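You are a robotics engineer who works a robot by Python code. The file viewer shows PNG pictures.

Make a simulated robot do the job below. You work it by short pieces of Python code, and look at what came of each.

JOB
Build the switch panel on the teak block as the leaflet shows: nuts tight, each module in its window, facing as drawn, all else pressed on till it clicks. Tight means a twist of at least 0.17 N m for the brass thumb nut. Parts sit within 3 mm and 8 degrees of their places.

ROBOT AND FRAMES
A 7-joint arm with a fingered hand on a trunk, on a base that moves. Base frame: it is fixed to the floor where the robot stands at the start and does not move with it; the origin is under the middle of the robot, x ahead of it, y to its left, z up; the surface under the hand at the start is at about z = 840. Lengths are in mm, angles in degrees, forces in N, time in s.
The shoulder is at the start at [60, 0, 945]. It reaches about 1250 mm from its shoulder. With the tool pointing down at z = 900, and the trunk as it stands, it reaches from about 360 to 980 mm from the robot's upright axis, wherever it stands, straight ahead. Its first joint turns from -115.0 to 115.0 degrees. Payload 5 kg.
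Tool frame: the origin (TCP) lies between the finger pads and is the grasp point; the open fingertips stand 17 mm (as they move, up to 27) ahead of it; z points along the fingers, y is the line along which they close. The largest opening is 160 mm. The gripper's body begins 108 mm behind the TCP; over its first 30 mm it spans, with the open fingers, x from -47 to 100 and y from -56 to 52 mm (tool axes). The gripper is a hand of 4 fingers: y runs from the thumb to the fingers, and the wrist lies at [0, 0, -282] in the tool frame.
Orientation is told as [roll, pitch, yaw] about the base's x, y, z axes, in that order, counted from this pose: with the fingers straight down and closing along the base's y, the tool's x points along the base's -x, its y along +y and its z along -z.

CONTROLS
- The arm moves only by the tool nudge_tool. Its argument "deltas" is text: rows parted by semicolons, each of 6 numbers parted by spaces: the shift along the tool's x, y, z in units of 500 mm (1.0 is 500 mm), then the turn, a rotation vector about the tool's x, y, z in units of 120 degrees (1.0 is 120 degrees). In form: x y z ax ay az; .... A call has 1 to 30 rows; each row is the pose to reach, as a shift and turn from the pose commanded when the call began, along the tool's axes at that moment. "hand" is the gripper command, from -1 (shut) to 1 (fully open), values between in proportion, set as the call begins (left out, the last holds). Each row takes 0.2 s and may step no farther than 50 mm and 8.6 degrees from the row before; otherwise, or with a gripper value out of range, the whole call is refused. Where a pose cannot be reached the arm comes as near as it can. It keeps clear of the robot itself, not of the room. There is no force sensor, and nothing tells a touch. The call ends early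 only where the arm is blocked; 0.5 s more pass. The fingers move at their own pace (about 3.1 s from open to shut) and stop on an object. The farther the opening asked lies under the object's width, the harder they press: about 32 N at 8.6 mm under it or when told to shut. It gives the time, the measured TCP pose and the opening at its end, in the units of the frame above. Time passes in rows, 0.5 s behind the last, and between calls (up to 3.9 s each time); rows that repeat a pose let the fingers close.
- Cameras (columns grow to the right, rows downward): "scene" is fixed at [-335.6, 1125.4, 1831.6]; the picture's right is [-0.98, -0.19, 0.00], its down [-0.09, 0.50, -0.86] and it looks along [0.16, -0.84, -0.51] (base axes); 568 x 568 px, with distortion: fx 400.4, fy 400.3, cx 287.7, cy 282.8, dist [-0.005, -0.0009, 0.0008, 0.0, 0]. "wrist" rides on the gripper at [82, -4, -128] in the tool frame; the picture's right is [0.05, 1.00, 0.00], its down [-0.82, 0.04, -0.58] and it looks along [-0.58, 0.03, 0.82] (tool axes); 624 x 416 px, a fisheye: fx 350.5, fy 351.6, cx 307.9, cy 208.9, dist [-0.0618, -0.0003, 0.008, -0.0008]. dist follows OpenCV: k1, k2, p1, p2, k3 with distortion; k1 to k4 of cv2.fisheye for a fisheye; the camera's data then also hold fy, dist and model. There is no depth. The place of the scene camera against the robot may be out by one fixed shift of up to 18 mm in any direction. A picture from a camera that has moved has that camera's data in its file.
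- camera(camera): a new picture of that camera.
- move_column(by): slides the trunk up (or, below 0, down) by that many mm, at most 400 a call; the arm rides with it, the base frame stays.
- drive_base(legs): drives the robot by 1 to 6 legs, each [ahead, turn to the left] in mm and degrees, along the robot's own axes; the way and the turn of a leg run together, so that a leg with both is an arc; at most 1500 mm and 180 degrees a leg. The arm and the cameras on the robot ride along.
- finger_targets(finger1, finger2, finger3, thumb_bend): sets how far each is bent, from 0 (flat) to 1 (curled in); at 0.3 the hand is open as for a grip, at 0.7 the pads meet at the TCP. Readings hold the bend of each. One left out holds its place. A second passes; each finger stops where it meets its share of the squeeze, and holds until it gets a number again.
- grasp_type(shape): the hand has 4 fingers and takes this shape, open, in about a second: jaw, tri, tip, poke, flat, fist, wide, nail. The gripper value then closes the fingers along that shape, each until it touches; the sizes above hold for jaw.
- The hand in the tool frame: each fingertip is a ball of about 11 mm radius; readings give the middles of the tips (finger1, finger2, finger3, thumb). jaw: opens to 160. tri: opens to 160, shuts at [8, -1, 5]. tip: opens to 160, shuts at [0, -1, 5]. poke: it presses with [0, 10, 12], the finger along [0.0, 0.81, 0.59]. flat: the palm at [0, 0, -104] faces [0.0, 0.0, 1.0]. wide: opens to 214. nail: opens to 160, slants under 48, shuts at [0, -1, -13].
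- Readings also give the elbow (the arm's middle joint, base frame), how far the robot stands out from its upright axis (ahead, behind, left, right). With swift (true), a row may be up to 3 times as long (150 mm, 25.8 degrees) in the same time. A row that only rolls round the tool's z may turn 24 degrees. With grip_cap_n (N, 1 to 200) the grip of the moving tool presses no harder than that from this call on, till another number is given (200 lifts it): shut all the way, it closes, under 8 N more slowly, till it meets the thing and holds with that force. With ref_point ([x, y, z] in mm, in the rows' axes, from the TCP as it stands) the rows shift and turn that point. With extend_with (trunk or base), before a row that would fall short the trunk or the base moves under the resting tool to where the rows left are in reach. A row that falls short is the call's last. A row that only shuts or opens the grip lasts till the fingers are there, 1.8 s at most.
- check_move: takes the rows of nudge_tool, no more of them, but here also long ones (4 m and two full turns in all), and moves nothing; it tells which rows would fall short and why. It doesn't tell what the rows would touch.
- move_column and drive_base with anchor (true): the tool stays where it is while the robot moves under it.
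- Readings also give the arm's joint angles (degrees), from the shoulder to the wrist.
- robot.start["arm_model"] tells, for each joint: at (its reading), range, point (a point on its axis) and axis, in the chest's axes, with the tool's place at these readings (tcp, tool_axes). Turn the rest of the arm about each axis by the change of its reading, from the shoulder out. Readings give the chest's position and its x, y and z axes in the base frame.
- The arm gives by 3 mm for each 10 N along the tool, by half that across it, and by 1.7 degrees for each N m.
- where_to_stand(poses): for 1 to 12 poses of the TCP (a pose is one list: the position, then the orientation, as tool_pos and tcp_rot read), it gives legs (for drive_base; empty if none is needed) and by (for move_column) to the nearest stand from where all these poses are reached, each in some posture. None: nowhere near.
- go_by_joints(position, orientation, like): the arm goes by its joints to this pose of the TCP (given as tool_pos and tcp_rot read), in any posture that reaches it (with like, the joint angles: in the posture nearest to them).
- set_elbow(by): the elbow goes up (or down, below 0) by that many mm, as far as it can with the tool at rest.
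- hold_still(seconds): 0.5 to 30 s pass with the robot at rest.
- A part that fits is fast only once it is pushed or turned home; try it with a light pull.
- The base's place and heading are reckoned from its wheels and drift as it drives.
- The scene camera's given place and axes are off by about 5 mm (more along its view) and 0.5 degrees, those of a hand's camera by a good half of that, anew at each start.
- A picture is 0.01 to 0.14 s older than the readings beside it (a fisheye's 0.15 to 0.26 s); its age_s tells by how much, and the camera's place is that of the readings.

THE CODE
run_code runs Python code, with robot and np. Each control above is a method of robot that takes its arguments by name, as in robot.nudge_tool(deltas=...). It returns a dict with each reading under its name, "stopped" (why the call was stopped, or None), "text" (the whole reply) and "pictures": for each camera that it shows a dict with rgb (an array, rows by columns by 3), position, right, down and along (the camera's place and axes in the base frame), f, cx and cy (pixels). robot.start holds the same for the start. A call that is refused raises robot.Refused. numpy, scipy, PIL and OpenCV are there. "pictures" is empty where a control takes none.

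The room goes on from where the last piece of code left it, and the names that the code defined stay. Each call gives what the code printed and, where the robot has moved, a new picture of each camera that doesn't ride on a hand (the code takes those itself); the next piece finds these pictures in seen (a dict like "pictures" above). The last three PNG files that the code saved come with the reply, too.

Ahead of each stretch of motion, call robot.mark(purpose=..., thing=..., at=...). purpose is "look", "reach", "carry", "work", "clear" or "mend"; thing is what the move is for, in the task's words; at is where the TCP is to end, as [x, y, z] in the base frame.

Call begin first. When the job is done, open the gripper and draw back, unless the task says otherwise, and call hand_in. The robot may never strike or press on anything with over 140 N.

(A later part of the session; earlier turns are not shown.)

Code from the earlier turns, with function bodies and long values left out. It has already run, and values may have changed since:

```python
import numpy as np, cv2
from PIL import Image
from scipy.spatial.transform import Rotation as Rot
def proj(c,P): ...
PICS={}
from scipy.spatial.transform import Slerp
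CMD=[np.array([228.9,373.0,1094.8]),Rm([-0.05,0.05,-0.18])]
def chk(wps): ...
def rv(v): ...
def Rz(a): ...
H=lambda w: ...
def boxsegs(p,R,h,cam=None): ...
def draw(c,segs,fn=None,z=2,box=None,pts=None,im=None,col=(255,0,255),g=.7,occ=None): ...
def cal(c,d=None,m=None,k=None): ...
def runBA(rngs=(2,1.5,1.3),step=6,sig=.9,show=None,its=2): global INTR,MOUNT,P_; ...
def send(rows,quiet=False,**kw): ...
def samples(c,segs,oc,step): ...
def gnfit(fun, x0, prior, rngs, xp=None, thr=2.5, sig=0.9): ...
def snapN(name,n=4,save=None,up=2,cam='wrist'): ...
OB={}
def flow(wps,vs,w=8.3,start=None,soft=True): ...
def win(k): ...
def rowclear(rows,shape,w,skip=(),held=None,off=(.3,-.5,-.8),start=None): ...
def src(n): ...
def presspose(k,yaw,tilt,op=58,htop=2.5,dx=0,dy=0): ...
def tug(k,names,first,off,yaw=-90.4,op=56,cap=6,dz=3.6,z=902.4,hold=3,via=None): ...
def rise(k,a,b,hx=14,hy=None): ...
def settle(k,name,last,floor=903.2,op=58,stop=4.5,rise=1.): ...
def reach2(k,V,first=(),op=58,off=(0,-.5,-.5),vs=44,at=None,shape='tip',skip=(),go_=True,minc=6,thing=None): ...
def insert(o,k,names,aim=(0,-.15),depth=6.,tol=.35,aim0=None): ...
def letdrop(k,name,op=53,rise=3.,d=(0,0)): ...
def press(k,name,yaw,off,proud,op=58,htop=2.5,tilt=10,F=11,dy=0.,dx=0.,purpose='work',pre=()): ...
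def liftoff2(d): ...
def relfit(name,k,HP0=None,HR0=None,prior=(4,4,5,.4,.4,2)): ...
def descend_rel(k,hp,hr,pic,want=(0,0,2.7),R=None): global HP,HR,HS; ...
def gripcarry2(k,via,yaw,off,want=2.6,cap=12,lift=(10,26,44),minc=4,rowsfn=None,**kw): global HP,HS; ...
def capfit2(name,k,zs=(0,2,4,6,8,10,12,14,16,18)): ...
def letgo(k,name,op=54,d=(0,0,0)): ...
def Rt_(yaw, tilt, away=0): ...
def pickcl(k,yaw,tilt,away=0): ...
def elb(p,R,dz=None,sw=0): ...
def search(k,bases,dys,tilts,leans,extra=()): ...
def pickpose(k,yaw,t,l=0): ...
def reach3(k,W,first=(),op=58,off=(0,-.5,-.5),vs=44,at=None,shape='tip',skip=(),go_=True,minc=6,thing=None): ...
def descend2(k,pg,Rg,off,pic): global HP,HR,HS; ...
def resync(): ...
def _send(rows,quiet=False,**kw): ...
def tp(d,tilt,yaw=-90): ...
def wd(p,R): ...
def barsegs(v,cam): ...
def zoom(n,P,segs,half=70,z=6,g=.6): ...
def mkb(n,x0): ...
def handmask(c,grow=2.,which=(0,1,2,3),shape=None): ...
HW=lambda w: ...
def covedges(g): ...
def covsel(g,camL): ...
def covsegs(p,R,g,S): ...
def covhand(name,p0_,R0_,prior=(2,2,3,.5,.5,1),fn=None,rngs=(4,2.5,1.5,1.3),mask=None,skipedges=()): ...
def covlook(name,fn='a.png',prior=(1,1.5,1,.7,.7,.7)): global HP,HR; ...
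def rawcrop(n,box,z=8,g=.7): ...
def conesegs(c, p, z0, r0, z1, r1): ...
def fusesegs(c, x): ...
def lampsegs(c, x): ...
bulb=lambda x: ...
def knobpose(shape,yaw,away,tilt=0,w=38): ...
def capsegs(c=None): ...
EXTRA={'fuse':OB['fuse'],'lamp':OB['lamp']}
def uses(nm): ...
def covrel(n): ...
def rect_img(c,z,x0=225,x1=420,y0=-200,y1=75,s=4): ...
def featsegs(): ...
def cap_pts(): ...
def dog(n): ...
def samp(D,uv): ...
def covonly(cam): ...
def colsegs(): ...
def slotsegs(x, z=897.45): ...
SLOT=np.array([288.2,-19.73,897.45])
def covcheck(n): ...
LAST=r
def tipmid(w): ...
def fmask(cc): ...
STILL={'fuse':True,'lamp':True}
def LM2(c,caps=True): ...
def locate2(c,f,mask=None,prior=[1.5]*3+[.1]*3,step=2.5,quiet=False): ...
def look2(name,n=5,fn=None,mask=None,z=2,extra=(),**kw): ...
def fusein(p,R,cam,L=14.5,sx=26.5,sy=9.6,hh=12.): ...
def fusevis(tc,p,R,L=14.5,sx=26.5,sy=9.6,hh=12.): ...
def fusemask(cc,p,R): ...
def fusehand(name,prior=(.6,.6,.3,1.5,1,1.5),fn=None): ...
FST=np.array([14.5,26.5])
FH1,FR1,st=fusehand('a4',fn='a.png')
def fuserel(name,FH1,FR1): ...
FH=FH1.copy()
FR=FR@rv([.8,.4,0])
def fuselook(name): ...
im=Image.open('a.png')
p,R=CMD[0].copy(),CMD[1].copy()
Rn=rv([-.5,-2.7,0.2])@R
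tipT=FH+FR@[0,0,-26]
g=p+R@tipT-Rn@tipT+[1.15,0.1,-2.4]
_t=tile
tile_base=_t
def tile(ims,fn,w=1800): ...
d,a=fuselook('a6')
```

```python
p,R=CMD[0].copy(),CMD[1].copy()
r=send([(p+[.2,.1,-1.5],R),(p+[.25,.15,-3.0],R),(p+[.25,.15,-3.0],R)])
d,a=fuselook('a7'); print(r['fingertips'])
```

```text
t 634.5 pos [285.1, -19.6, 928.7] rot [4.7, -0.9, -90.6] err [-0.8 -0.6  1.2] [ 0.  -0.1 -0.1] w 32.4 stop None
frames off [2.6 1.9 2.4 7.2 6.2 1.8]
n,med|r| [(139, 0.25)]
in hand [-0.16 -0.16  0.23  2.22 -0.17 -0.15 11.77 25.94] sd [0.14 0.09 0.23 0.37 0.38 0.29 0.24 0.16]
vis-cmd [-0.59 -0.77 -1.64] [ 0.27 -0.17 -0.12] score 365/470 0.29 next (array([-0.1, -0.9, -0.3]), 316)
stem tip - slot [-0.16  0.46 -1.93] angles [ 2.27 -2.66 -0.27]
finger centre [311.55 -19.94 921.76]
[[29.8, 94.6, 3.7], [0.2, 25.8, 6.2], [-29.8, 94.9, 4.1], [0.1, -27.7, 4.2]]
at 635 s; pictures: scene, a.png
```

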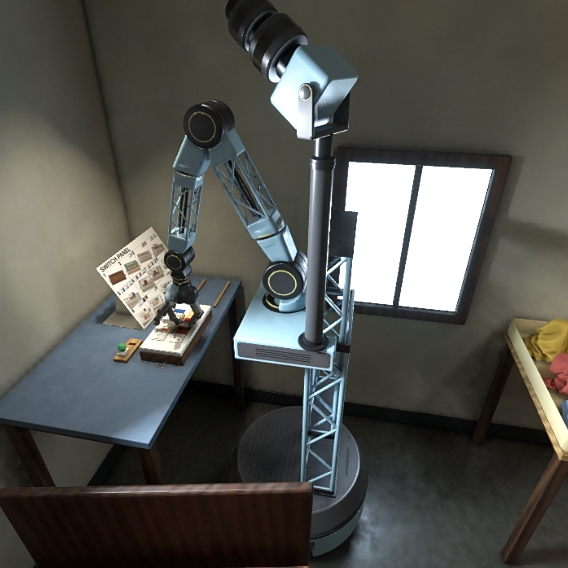

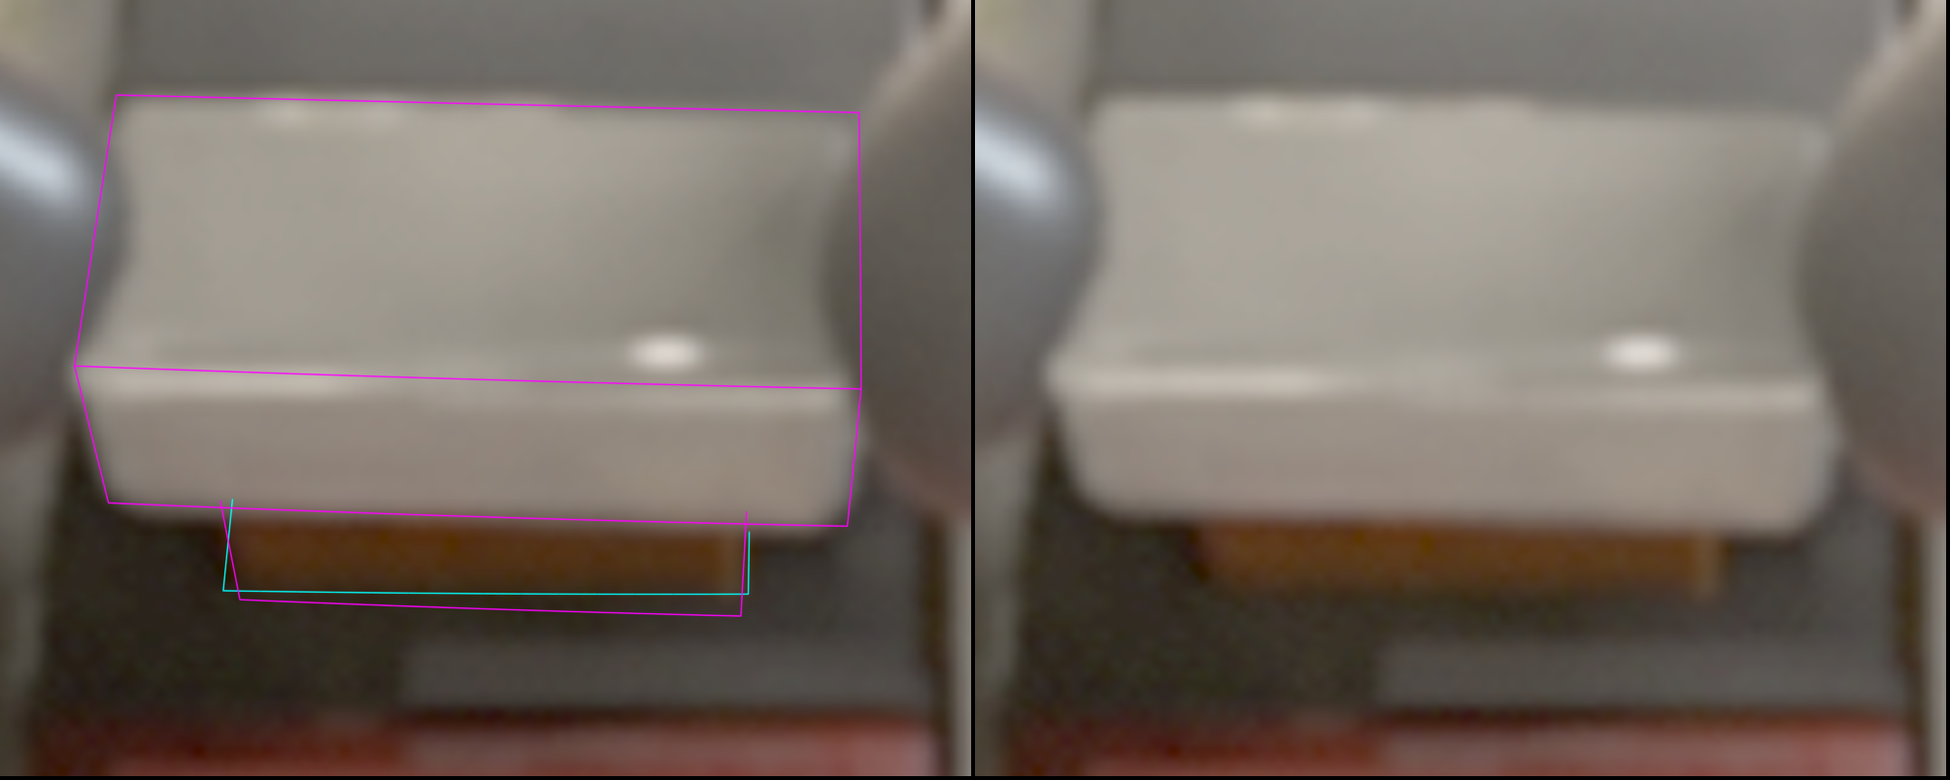

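```python
p,R=CMD[0].copy(),CMD[1].copy()
r=send([(p+[.1,0,-1.5],R)])
p=CMD[0].copy()
robot.mark(purpose='clear',thing='white fuse carrier',at=[285,-20,929])
r=send([(p,R),(p+[0,0,1.5],R)],hand=H(46)); print(r['fingertips'])
def fusefree(name,fn='a.png',z0=(0,3,6,10),look_=True):
    if look_:
        cc=snapN(name,6); cc['shape']=LAST['shape']
    cc=PICS[name]; STILL['slot']=False; EXTRA['fuse']=(np.r_[SLOT[:2],908.],np.eye(3),np.array([19,9,11.]))
    c=locate2(cc,LM2(cc),mask=handmask(cc)); cc['mask']=handmask(cc,grow=.5); c=cal(cc); p0=SLOT+[0,0,13.]
    def segs(x):
        R=rv(x[3:])@Rz(-.35); q=p0+x[:3]; return boxsegs(q+R@[0,0,-6],R,[17.77,7.8,6],c['position'])
    O=[]
    for z in z0:
        P,T=samples(c,segs(np.zeros(6)),None,1.)
        O.append(gnfit(lambda x:(c,p0+x[:3]+(P-p0)@rv(x[3:]).T,T),np.r_[0,0,z,0,0,0],[.5,.4,20,1.5,1.,1.],(3,2,1.5,1.3),thr=1.5,sig=.6))
    o=max(O,key=lambda o:o[2]); print('head top %.2f'%(p0[2]+o[0][2]),'x',o[0],'sd',o[1][:3],'score %.0f/%d'%o[2:4])
    if fn: tile([zoom(name,p0,segs(o[0]),half=75,z=10,g=.6),zoom(name,p0,[],half=75,z=10,g=.6)],fn,w=2100)
    return o[0]
x=fusefree('a8')
```

```text
t 635.0 pos [285.2, -18.6, 926.9] rot [4.7, -0.9, -90.6] err [-0.8  0.4  0.9] [ 0.  -0.1 -0.1] w 32.4 stop None
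t 636.7 pos [285.6, -19.9, 927.1] rot [4.7, -0.9, -90.6] err [-0.4 -0.9 -0.4] [ 0.  -0.1 -0.1] w 50.0 stop None
[[30.2, 123.9, -14.7], [0.3, 37.1, 6.8], [-30.0, 124.5, -14.6], [-0.4, -35.4, 4.3]]
vis-cmd [-0.88 -1.49 -2.22] [ 0.39 -0.31 -0.02] score 343/465 0.32 next (array([-0.1, -1.1, -0.2]), 296)
head top 920.65 x [-0.49  0.52 10.2  -3.17 -0.32 -1.11] sd [0.07 0.17 0.28] score 121/142
at 637 s; pictures: scene, a.png
```

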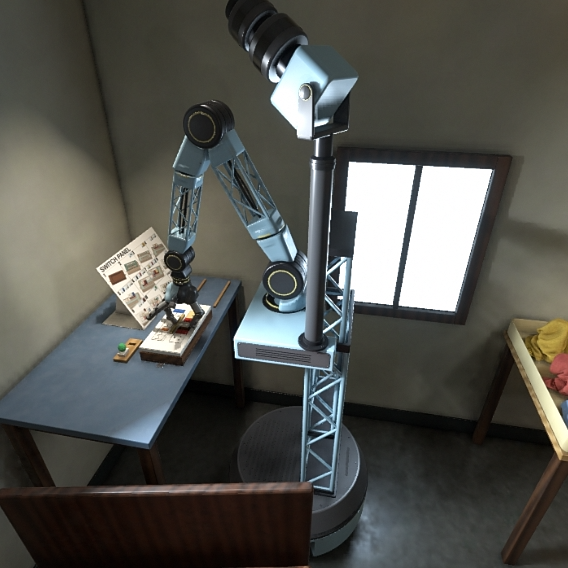

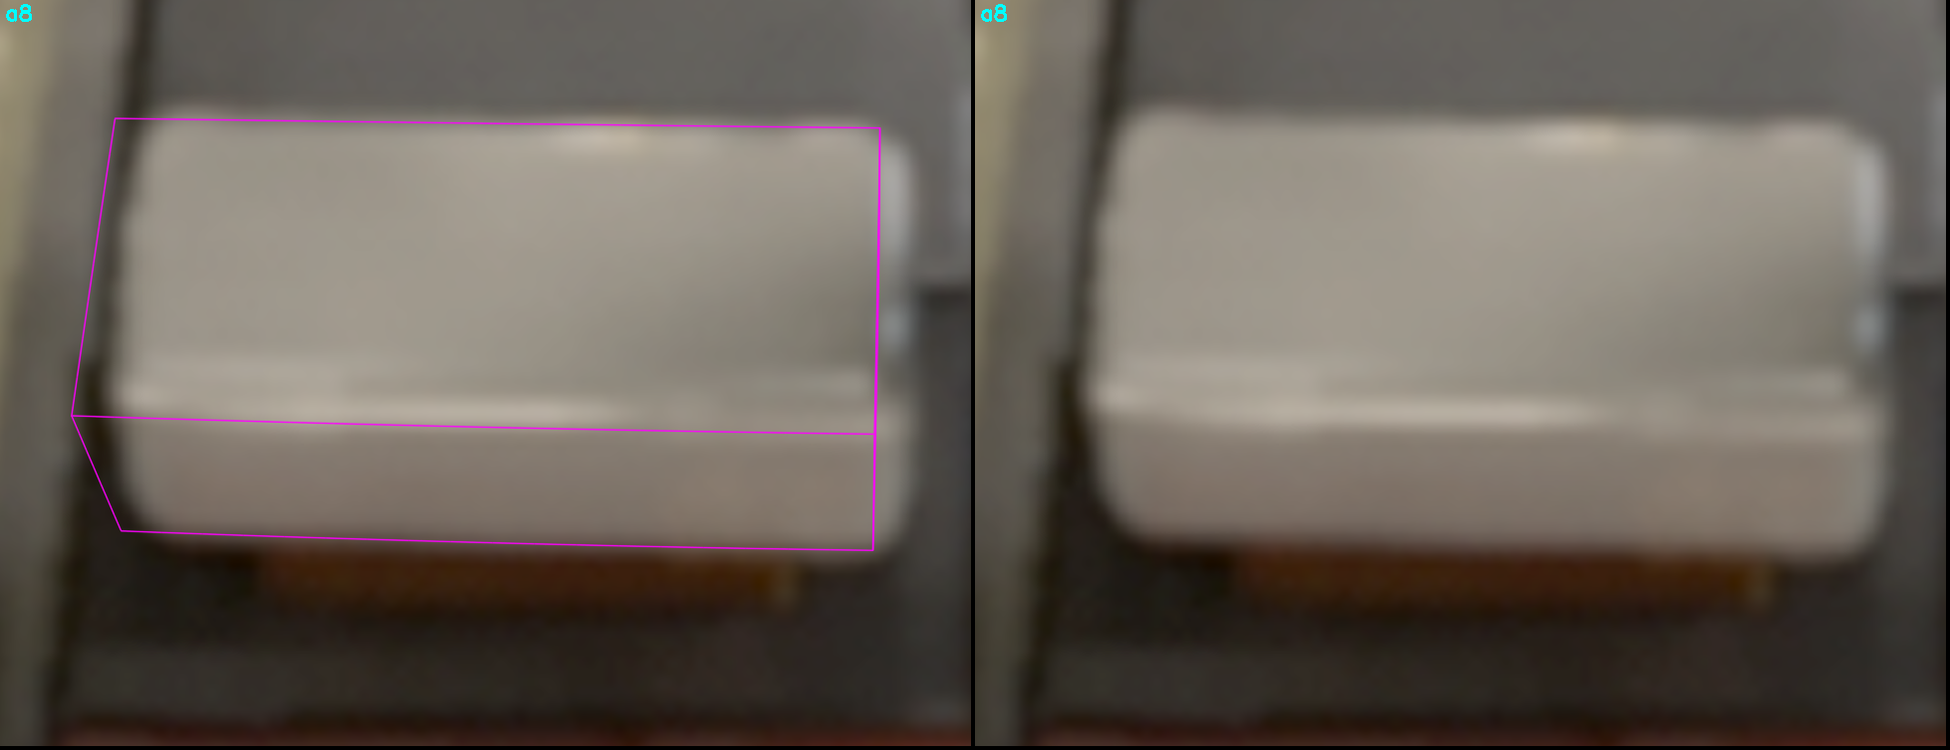

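```python
def fusefull(name,fn='a.png',starts=None,tot=26.,prior=(3,2,20,5,6,3)):
    cc=PICS[name]; c=cal(cc); p0=SLOT+[0,0,13.]
    def segs(x):
        R=rv(x[3:])@Rz(-.35); q=p0+x[:3]; a=boxsegs(q+R@[0,0,-6.3],R,[17.77,7.8,6.3],c['position']); b=boxsegs(q+R@[0,0,-(12.6+tot)/2],R,[13,5,(tot-12.6)/2],c['position'])
        oc=[(q+R@[0,0,-6.3],R,np.array([17.6,7.7,6.2])),(SLOT+[0,5.45+10,-10],np.eye(3),np.array([40,10.3,10.3])),(SLOT+[13.55+10,0,-10],np.eye(3),np.array([10.3,30,10.3])),(SLOT+[-13.55-10,0,-10],np.eye(3),np.array([10.3,30,10.3]))]
        return a+b,oc
    O=[]
    for st in starts or [(-2.3,0,10,0,-5,0),(-2.3,0,10,0,0,0),(-2.3,1,11,-3,-5,0),(-2.3,-1,9,3,-5,0)]:
        st=np.array(st,float); s,oc=segs(st); P,T=samples(c,s,oc,.7); R=rv(st[3:]); L=(P-p0-st[:3])@R; TL=T@R
        O.append(gnfit(lambda x:(c,p0+x[:3]+L@rv(x[3:]).T,TL@rv(x[3:]).T),st,prior,(2.5,1.6,1.3,1.3),thr=1.,sig=.6))
        print(np.round(O[-1][0],2),np.round(O[-1][1],2),round(O[-1][2]),O[-1][3])
    x=max(O,key=lambda o:o[2])[0]; s,oc=segs(x)
    uv=(np.array([623,415])-proj(c,p0+[0,0,2])[0])*2; box=(uv[0]-95,uv[1]-85,uv[0]+95,uv[1]+75)
    im=draw(c,slotsegs([SLOT[0],SLOT[1],27.1,10.9]),None,z=10,col=(0,255,255),g=.45,occ=oc[:1]); i1=draw(c,s,None,z=10,im=im,occ=oc,box=box); i0=draw(c,[],None,z=10,g=.4,box=box); tile([i1,i0],fn,w=2100)
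    return x
cc=snapN('a9',16); cc['shape']='tip'; c=locate2(cc,LM2(cc),mask=handmask(cc)); x=fusefull('a9')
s,oc=LM2(cc)(P_); draw(c,s,'b.png',g=.7,occ=oc,col=(0,255,255),z=3,box=(200,100,1100,800))
```

```text
frames off [3.9 5.  4.4 1.2 0.7 0.6 4.8 0.8 3.4 2.1 1.5 5.4 3.8 6.3 2.  2.3]
vis-cmd [-0.89 -1.48 -2.22] [ 0.38 -0.31 -0.02] score 350/466 0.32 next (array([-0. , -0.9, -0.5]), 291)
[-2.01 -0.03  9.18 -4.62 -3.23  0.37] [0.05 0.15 0.24 0.31 0.36 0.26] 191 222
[-1.96  0.04  9.29 -4.67 -2.15 -0.18] [0.05 0.15 0.24 0.31 0.34 0.25] 192 222
[-1.99  0.    9.27 -4.24 -2.64  0.16] [0.05 0.15 0.24 0.23 0.34 0.25] 201 235
[-1.92 -1.35  8.43  1.95 -2.63  0.28] [0.05 0.16 0.25 0.34 0.33 0.28] 182 214
at 637 s; pictures: a.png, b.png
```

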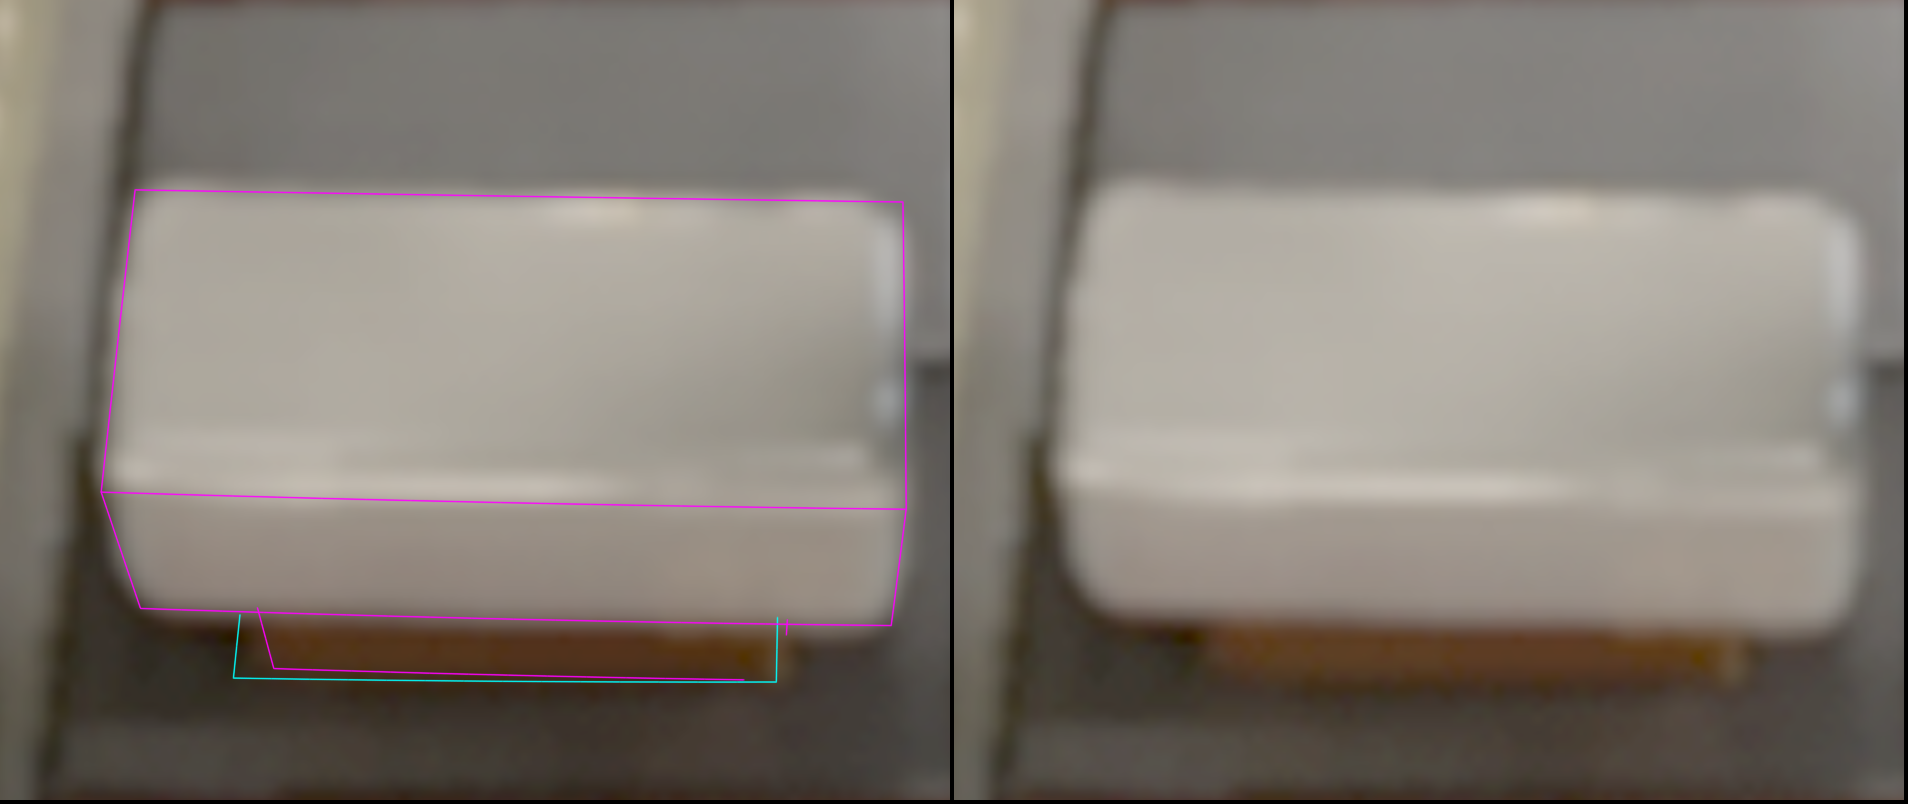

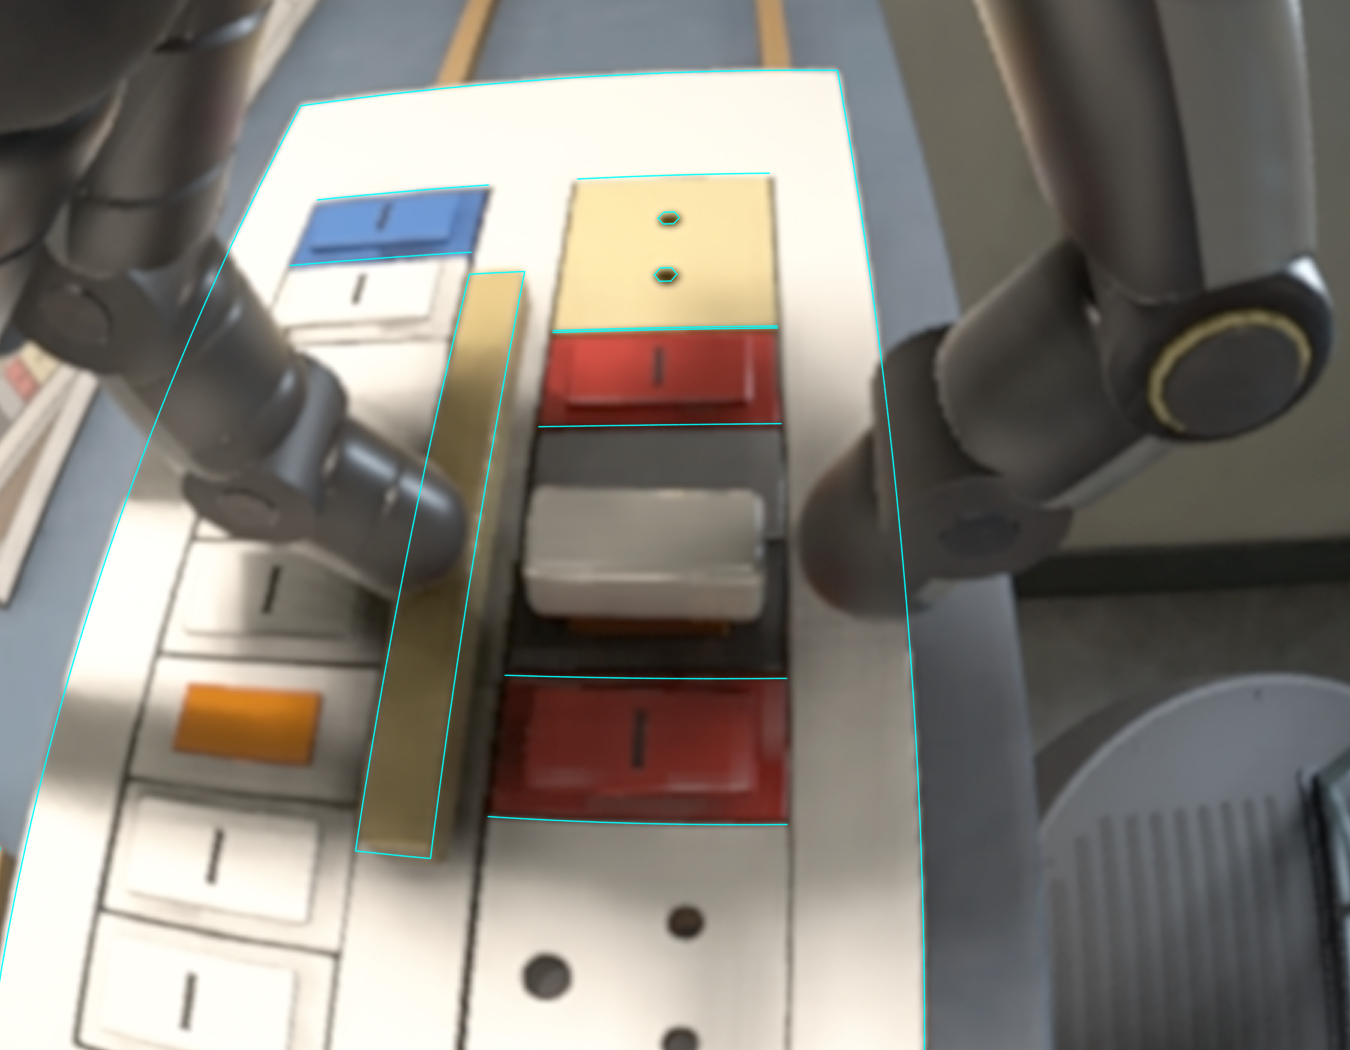

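```python
p,R=CMD[0].copy(),CMD[1].copy(); off=np.array([-.3,-.9,-2.0])
Rp=Rt_(-90.4,5.); TH=np.array([0,-36.,4.2])
def thpose(xyz,top): return (np.r_[xyz[:2],top+16.1]-off-Rp@TH,Rp)
t0=SLOT+[5.,0,0]
q,_=thpose(t0,919.7); print(q,p)
rows=[(p+[-1,0,8],R),(p+[0,0,20],R),(np.r_[p[:2]*.75+q[:2]*.25,q[2]+5],Rp),(np.r_[p[:2]*.2+q[:2]*.8,q[2]+5],Rp),(q+[0,0,4],Rp),(q+[0,0,1.5],Rp),(q+[.2,0,-.5],Rp),(q+[.7,0,-2.8],Rp),(q+[1.2,0,-5],Rp),(q+[1.2,0,-5],Rp)]
OB['fuse']=(np.array([286.3,-19.7,913.5]),np.eye(3),np.array([18,8,6.3]))
rowclear(rows[:5],'tip',48,off=off); chk(rows)
robot.mark(purpose='work',thing='white fuse carrier',at=[round(float(v)) for v in q+off-[0,0,9]])
r=send(rows); print(r['fingertips'])
cc=snapN('a10',8); cc['shape']='tip'; c=locate2(cc,LM2(cc),mask=handmask(cc)); pt,Rt=cc['true']; print('thumb',pt+Rt@np.array(r['fingertips'][3]))
cc['mask']=handmask(cc,grow=0); x=fusefull('a10',starts=[(-1,0,z,0,0,0) for z in(0,2,4,6,8)])
```

```text
[329.   -19.08 945.12] [286.01 -19.04 927.45]
rows 5 least clearance 4.5 ('f2', 'fuse') at [285. -20. 928.]
every row is in reach
fingertips at the last pose, as now bent (base frame): [[453.0, 10.0, 965.0], [368.0, -19.0, 936.0], [452.0, -50.0, 965.0], [295.0, -19.0, 933.0]]
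t 639.2 pos [330.5, -18.2, 939.8] rot [4.9, 0.0, -90.6] err [ 0.3  0.9 -0.3] [ 0.   0.1 -0.2] w 44.1 stop None
[[30.4, 124.2, -14.8], [0.3, 32.6, 5.3], [-30.5, 123.8, -15.4], [-0.1, -33.1, 3.9]]
frames off [3.5 2.  2.8 1.5 0.8 1.4 0.9 4.8]
vis-cmd [ 0.16 -0.38 -0.94] [ 0.2  0.  -0.1] score 405/515 0.23 next (array([ 0. ,  0.8, -0. ]), 342)
thumb [297.73 -19.25 932.41]
[-0.89 -2.15 -3.78  7.32  4.03  0.22] [0.14 0.28 0.53 0.72 0.66 0.53] 58 72
[-1.93 -0.28  2.57 -2.81 -2.73 -0.17] [0.12 0.27 0.53 0.62 0.77 0.44] 66 78
[-0.87  0.66  5.   -5.84  2.31 -1.92] [0.15 0.28 0.56 0.49 0.92 0.47] 70 87
[-0.69 -0.83  4.94  1.32  2.7  -0.88] [0.13 0.27 0.54 0.51 0.8  0.47] 76 94
[-0.08 -1.14  5.96  2.86  4.22  2.26] [0.12 0.26 0.52 0.38 0.67 0.38] 108 123
at 639 s; pictures: scene, a.png
```

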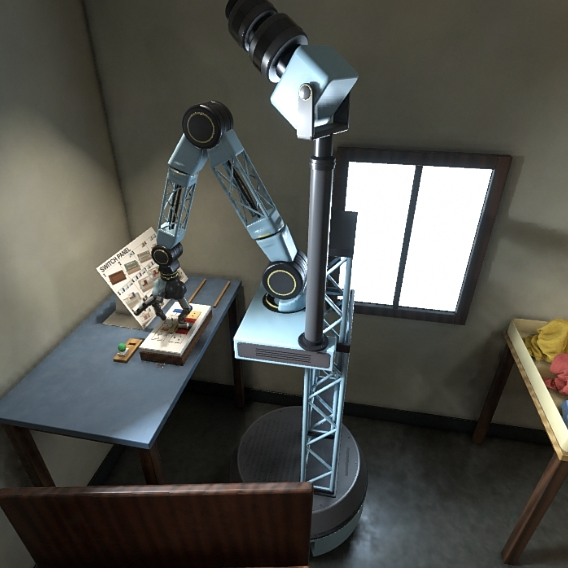

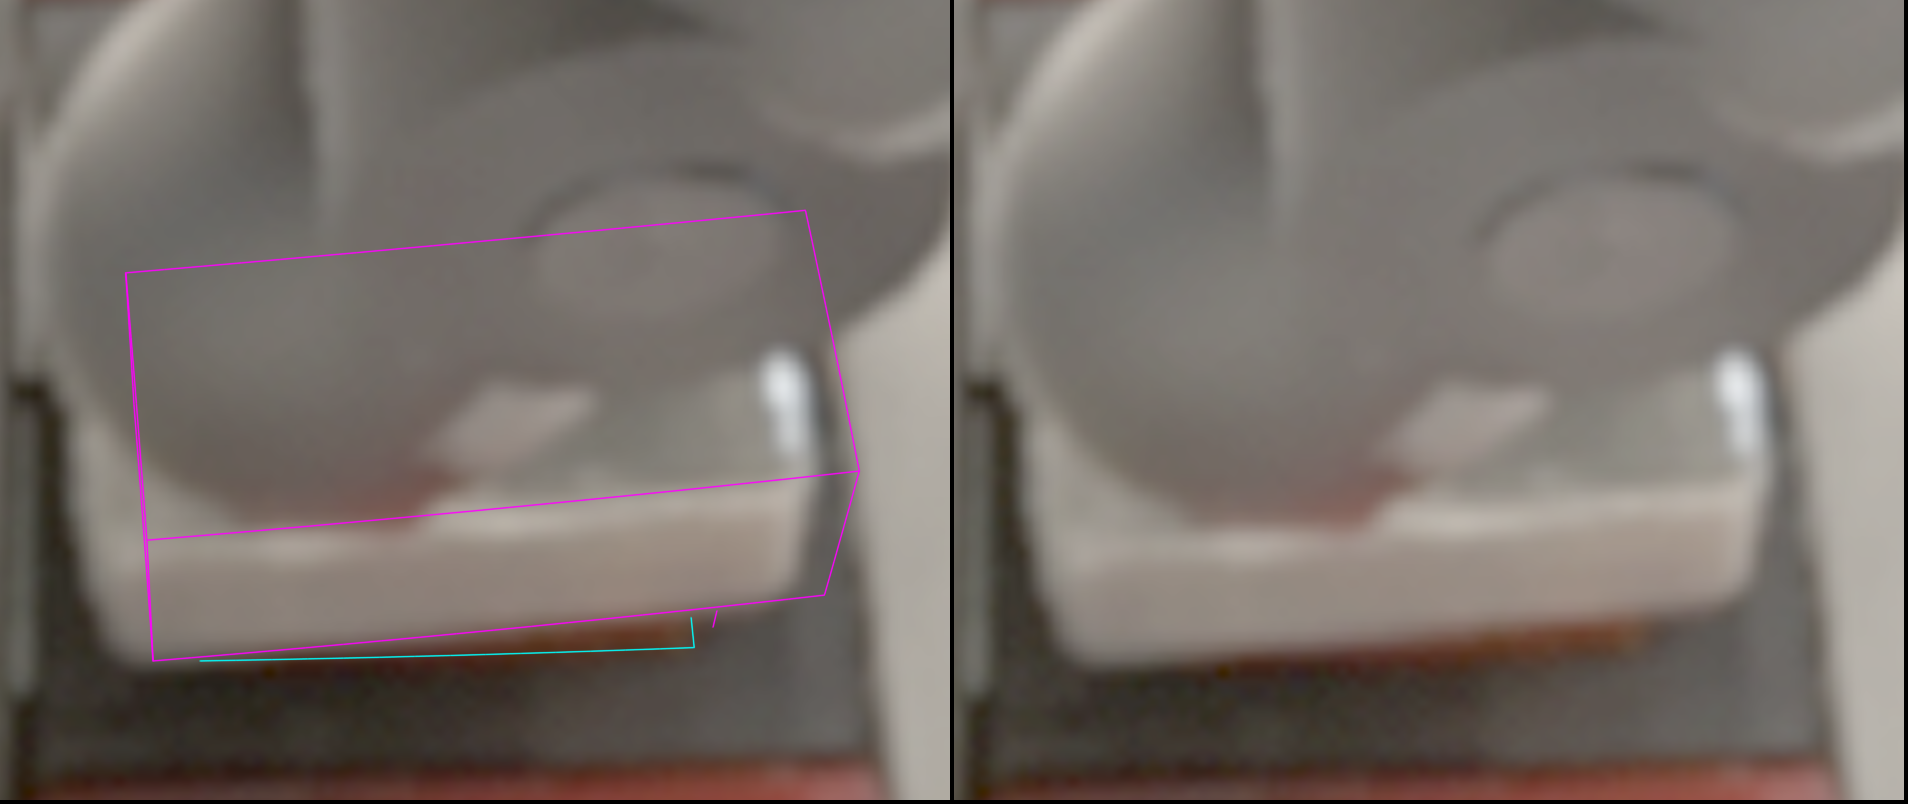

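```python
p,R=CMD[0].copy(),CMD[1].copy()
rows=[(p+[-1.,0,1.5],R),(p+[-2,-.3,3.5],R),(p+[-5.3,-.6,3.5],R),(p+[-5.5,-.6,.5],R),(p+[-6.3,-.6,-2],R),(p+[-7,-.6,-4.5],R),(p+[-7.3,-.6,-7],R),(p+[-7.3,-.6,-9],R),(p+[-7.3,-.6,-9],R)]
r=send(rows); print(r['fingertips'])
def presslook(name,starts=(0,2,4,6)):
    cc=snapN(name,8); cc['shape']='tip'; c=locate2(cc,LM2(cc),mask=handmask(cc)); pt,Rt=cc['true']; print('thumb',pt+Rt@np.array(cc['fingertips'][3]))
    cc['mask']=handmask(cc,grow=0); return fusefull(name,starts=[(0,0,z,0,0,0) for z in starts],prior=(2,.4,20,1.,4,1))
x=presslook('a11')
```

```text
t 641.3 pos [321.1, -20.4, 934.6] rot [4.0, -0.1, -90.6] err [-1.8 -0.7  3.5] [-0.1  1.  -0.2] w 47.2 stop None
[[30.4, 124.2, -14.8], [0.3, 32.6, 5.3], [-30.5, 123.8, -15.4], [-0.6, -36.1, 4.9]]
frames off [5.1 2.2 8.3 0.5 0.5 7.4 4.7 3.9]
vis-cmd [-3.59 -0.8   3.06] [ 0.26  0.82 -0.11] score 384/490 0.25 next (array([-0.1, -0.9, -0.2]), 295)
thumb [283.65 -20.73 926.66]
[-0.88 -0.9  -1.16 -3.98 -2.57 -0.9 ] [0.08 0.25 0.52 0.33 0.98 0.45] 116 142
[-0.41 -0.51  1.96  2.03 -2.4  -0.83] [0.08 0.25 0.5  0.36 0.81 0.46] 108 136
[-0.94 -0.06  2.96  2.35  1.4  -2.38] [0.09 0.19 0.38 0.35 0.92 0.51] 117 143
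[-0.06  0.14  5.89 -0.83  5.13  0.56] [0.08 0.2  0.41 0.64 0.45 0.38] 67 89
at 641 s; pictures: scene, a.png
```

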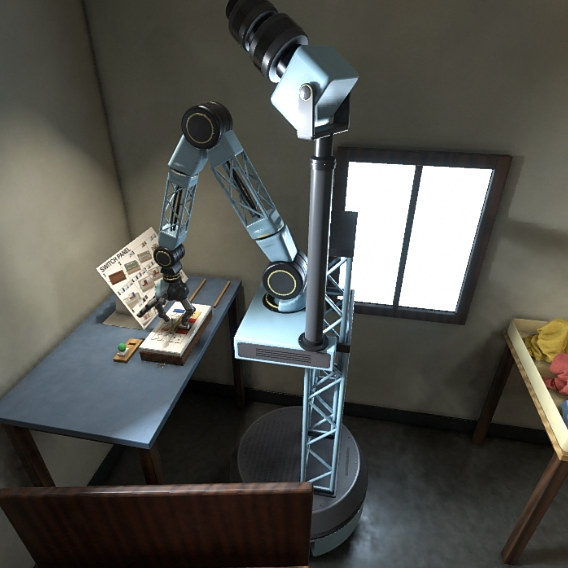

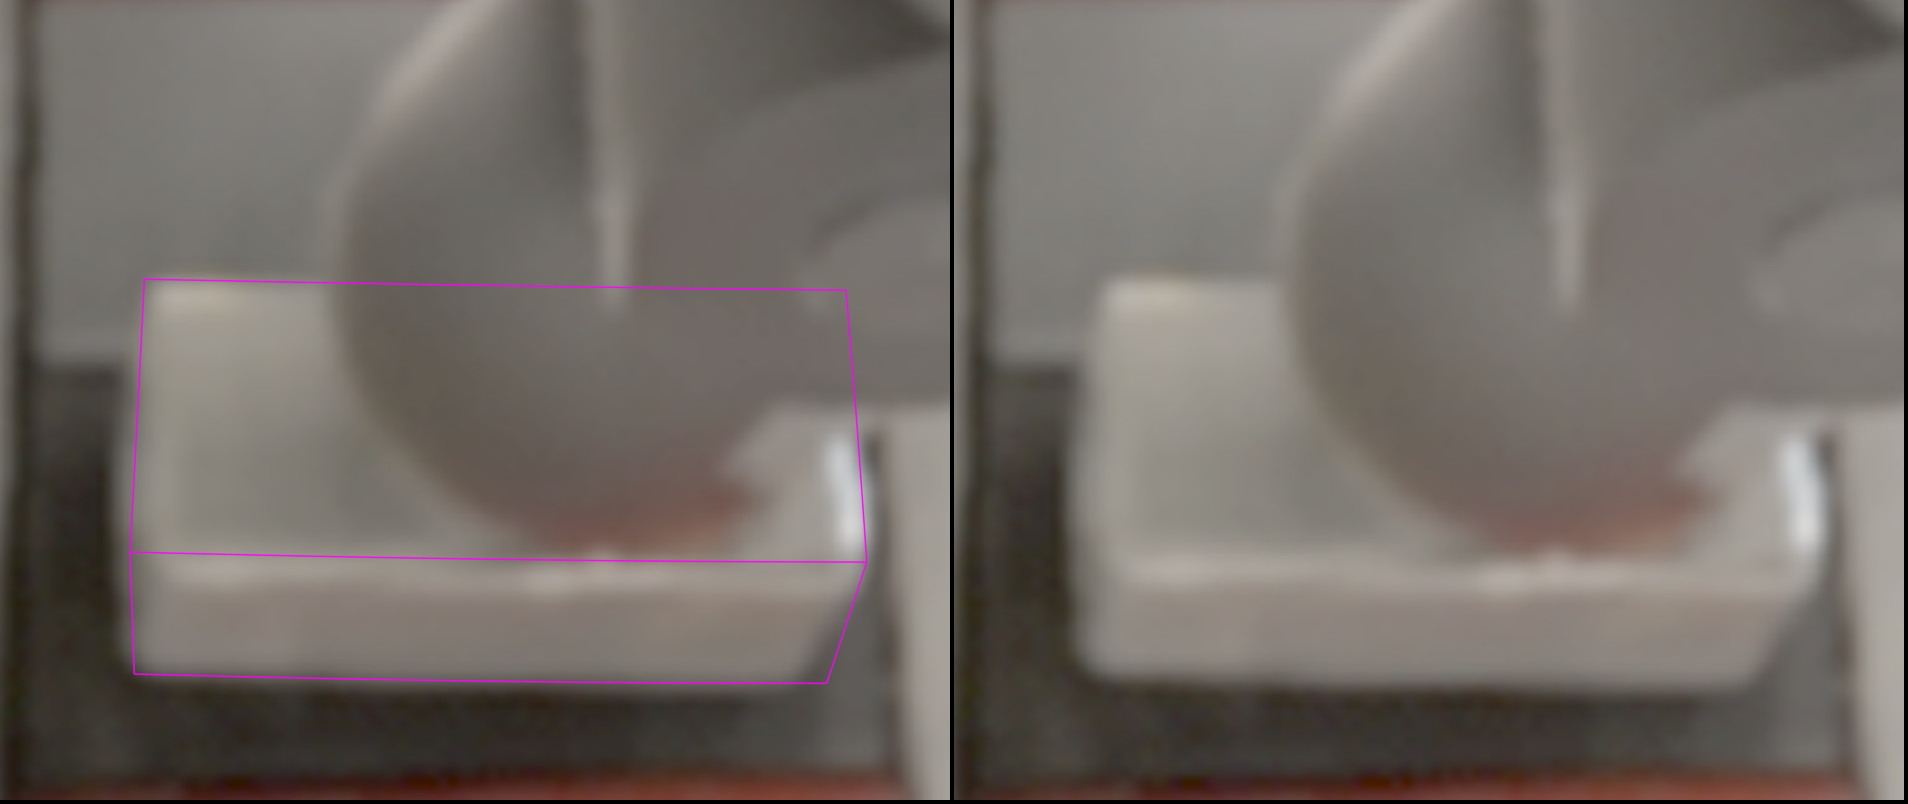

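```python
p,R=CMD[0].copy(),CMD[1].copy()
rows=[(p+[-2,0,3],R),(p+[-3,0,6],R),(p+[-2,.3,9.5],R),(p+[1,.5,10],R)]
r=send(rows); print(r['fingertips'])
x=presslook('a12',starts=(-1,1,3,5))
```

```text
t 642.5 pos [322.5, -19.5, 941.0] rot [5.0, 0.0, -90.6] err [-1.4 -0.3 -0.1] [-0.   0.  -0.2] w 45.5 stop None
[[30.4, 124.2, -14.8], [0.3, 32.6, 5.3], [-30.5, 123.8, -15.4], [-0.6, -36.1, 4.9]]
frames off [ 3.3  0.6 10.2  8.4  0.5  1.3  0.6  7.2]
vis-cmd [-1.09 -0.71 -1.67] [ 0.31 -0.01 -0.17] score 383/489 0.25 next (array([-0.1, -3.9, -0. ]), 226)
thumb [287.27 -20.09 931.41]
[ 0.63  1.22  1.4  -1.32 -0.77  0.36] [0.08 0.21 0.41 0.89 0.71 0.32] 86 108
[ 0.53  0.65  0.71 -4.41 -1.63  0.64] [0.09 0.2  0.41 0.31 0.57 0.27] 147 186
[ 0.72 -0.12  1.46  2.05 -0.42  0.68] [0.08 0.19 0.38 0.47 0.53 0.3 ] 123 159
[ 0.71 -0.41  2.86  0.34 -1.45 -0.57] [0.08 0.17 0.39 0.81 0.51 0.32] 94 118
at 643 s; pictures: scene, a.png
```

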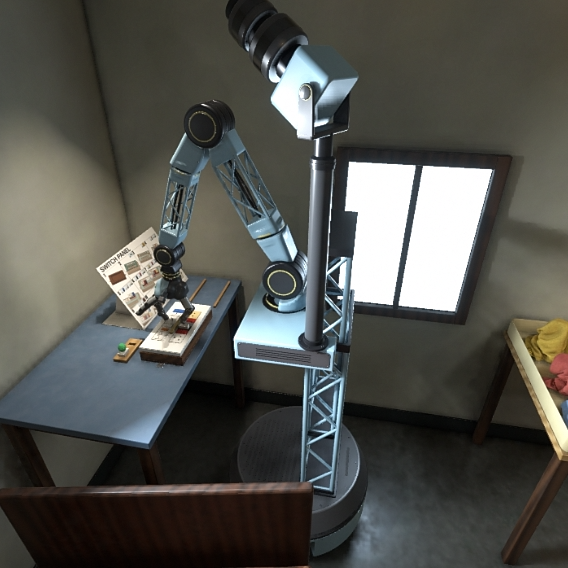

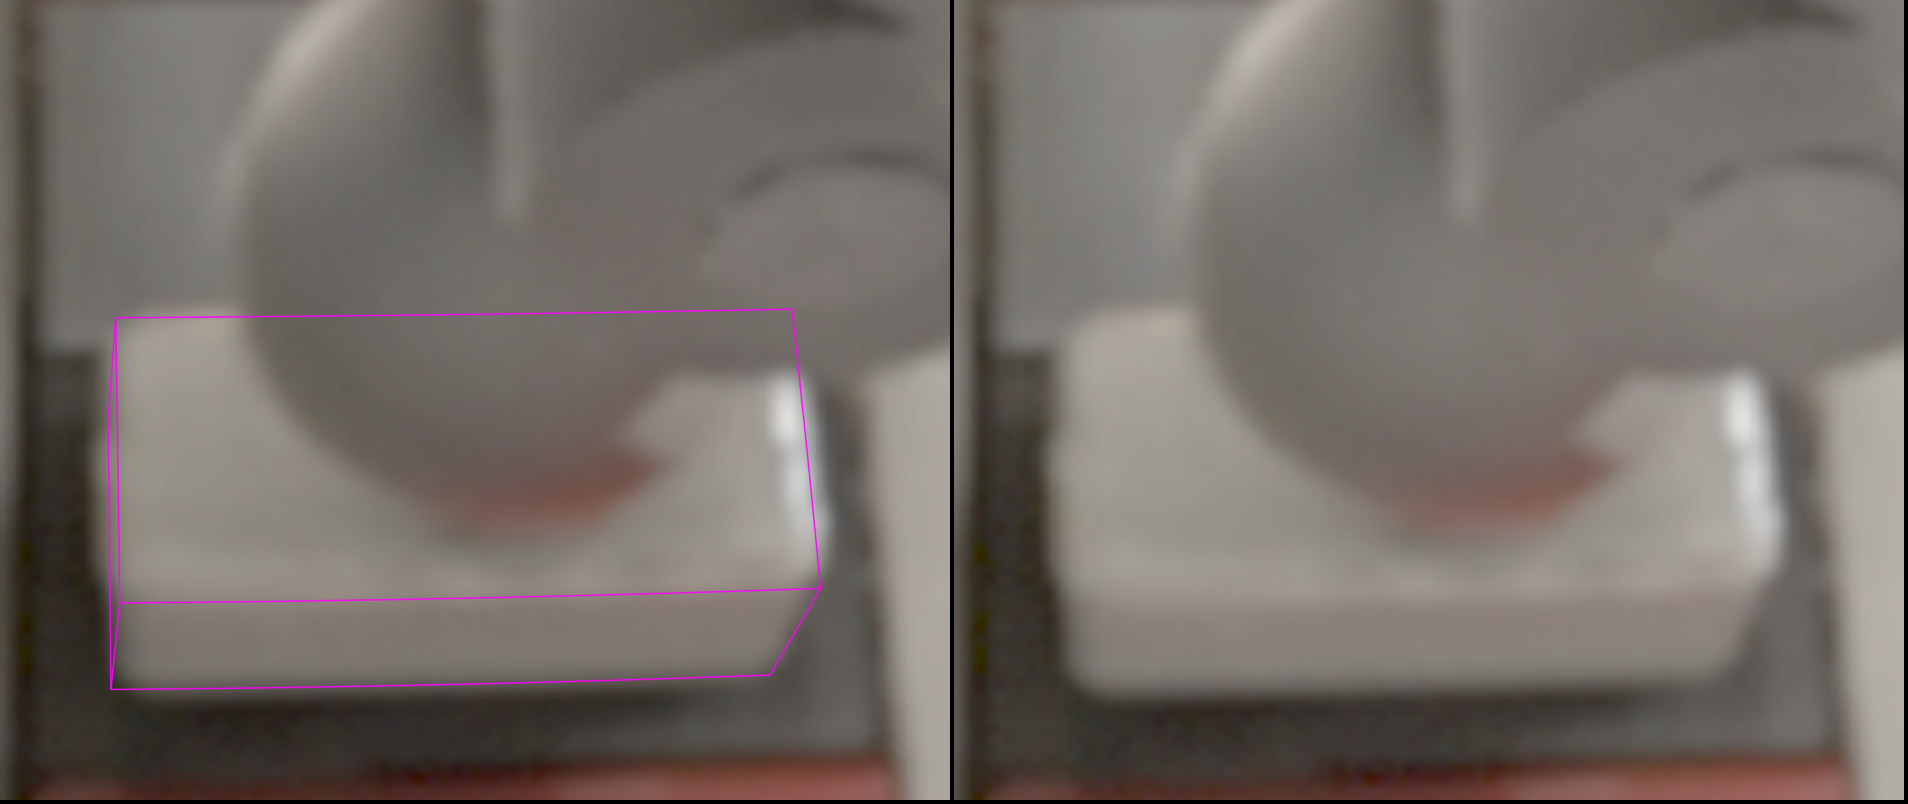

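```python
p,R=CMD[0].copy(),CMD[1].copy()
t=p+[2.6,.3,-4.1]
rows=[(p+[2.4,.3,-1.2],R),(t,R)]+[(t+[.8*max(z-1,0),0,-z],R) for z in(2.5,5,7.5,10,10)]
r=send(rows); print(r['fingertips']); PRESS0=t.copy()
x=presslook('a13',starts=(-2,-1,0,1,2))
```

```text
t 644.4 pos [329.9, -18.7, 934.4] rot [3.4, 0.0, -90.7] err [-3.8  0.2  7.4] [ 0.   1.6 -0.3] w 47.6 stop None
[[30.4, 124.2, -14.8], [0.3, 32.6, 5.3], [-30.5, 123.8, -15.4], [0.0, -38.9, 4.3]]
frames off [0.9 0.9 2.8 1.  2.7 8.1 5.  0.9]
vis-cmd [-4.25 -1.24  5.54] [ 0.25  1.21 -0.14] score 384/492 0.23 next (array([-0.1,  5.6, -0.1]), 277)
thumb [290.91 -19.73 925.7 ]
[ 1.12 -0.34 -2.39 -0.3   1.75 -1.06] [0.07 0.2  0.43 0.86 0.65 0.33] 92 111
[-0.15  0.56 -0.53 -0.63 -3.83  1.61] [0.1  0.24 0.44 0.86 0.66 0.37] 75 91
[-0.27  0.06 -0.92 -4.77 -4.32  1.98] [0.08 0.19 0.38 0.31 0.49 0.26] 142 166
[ 0.04 -0.6  -0.03  1.24 -3.34  1.27] [0.11 0.18 0.36 0.37 0.6  0.34] 125 166
[ 0.05 -0.58 -0.01  1.19 -3.28  1.2 ] [0.1  0.18 0.36 0.37 0.59 0.33] 125 167
at 644 s; pictures: scene, a.png
```

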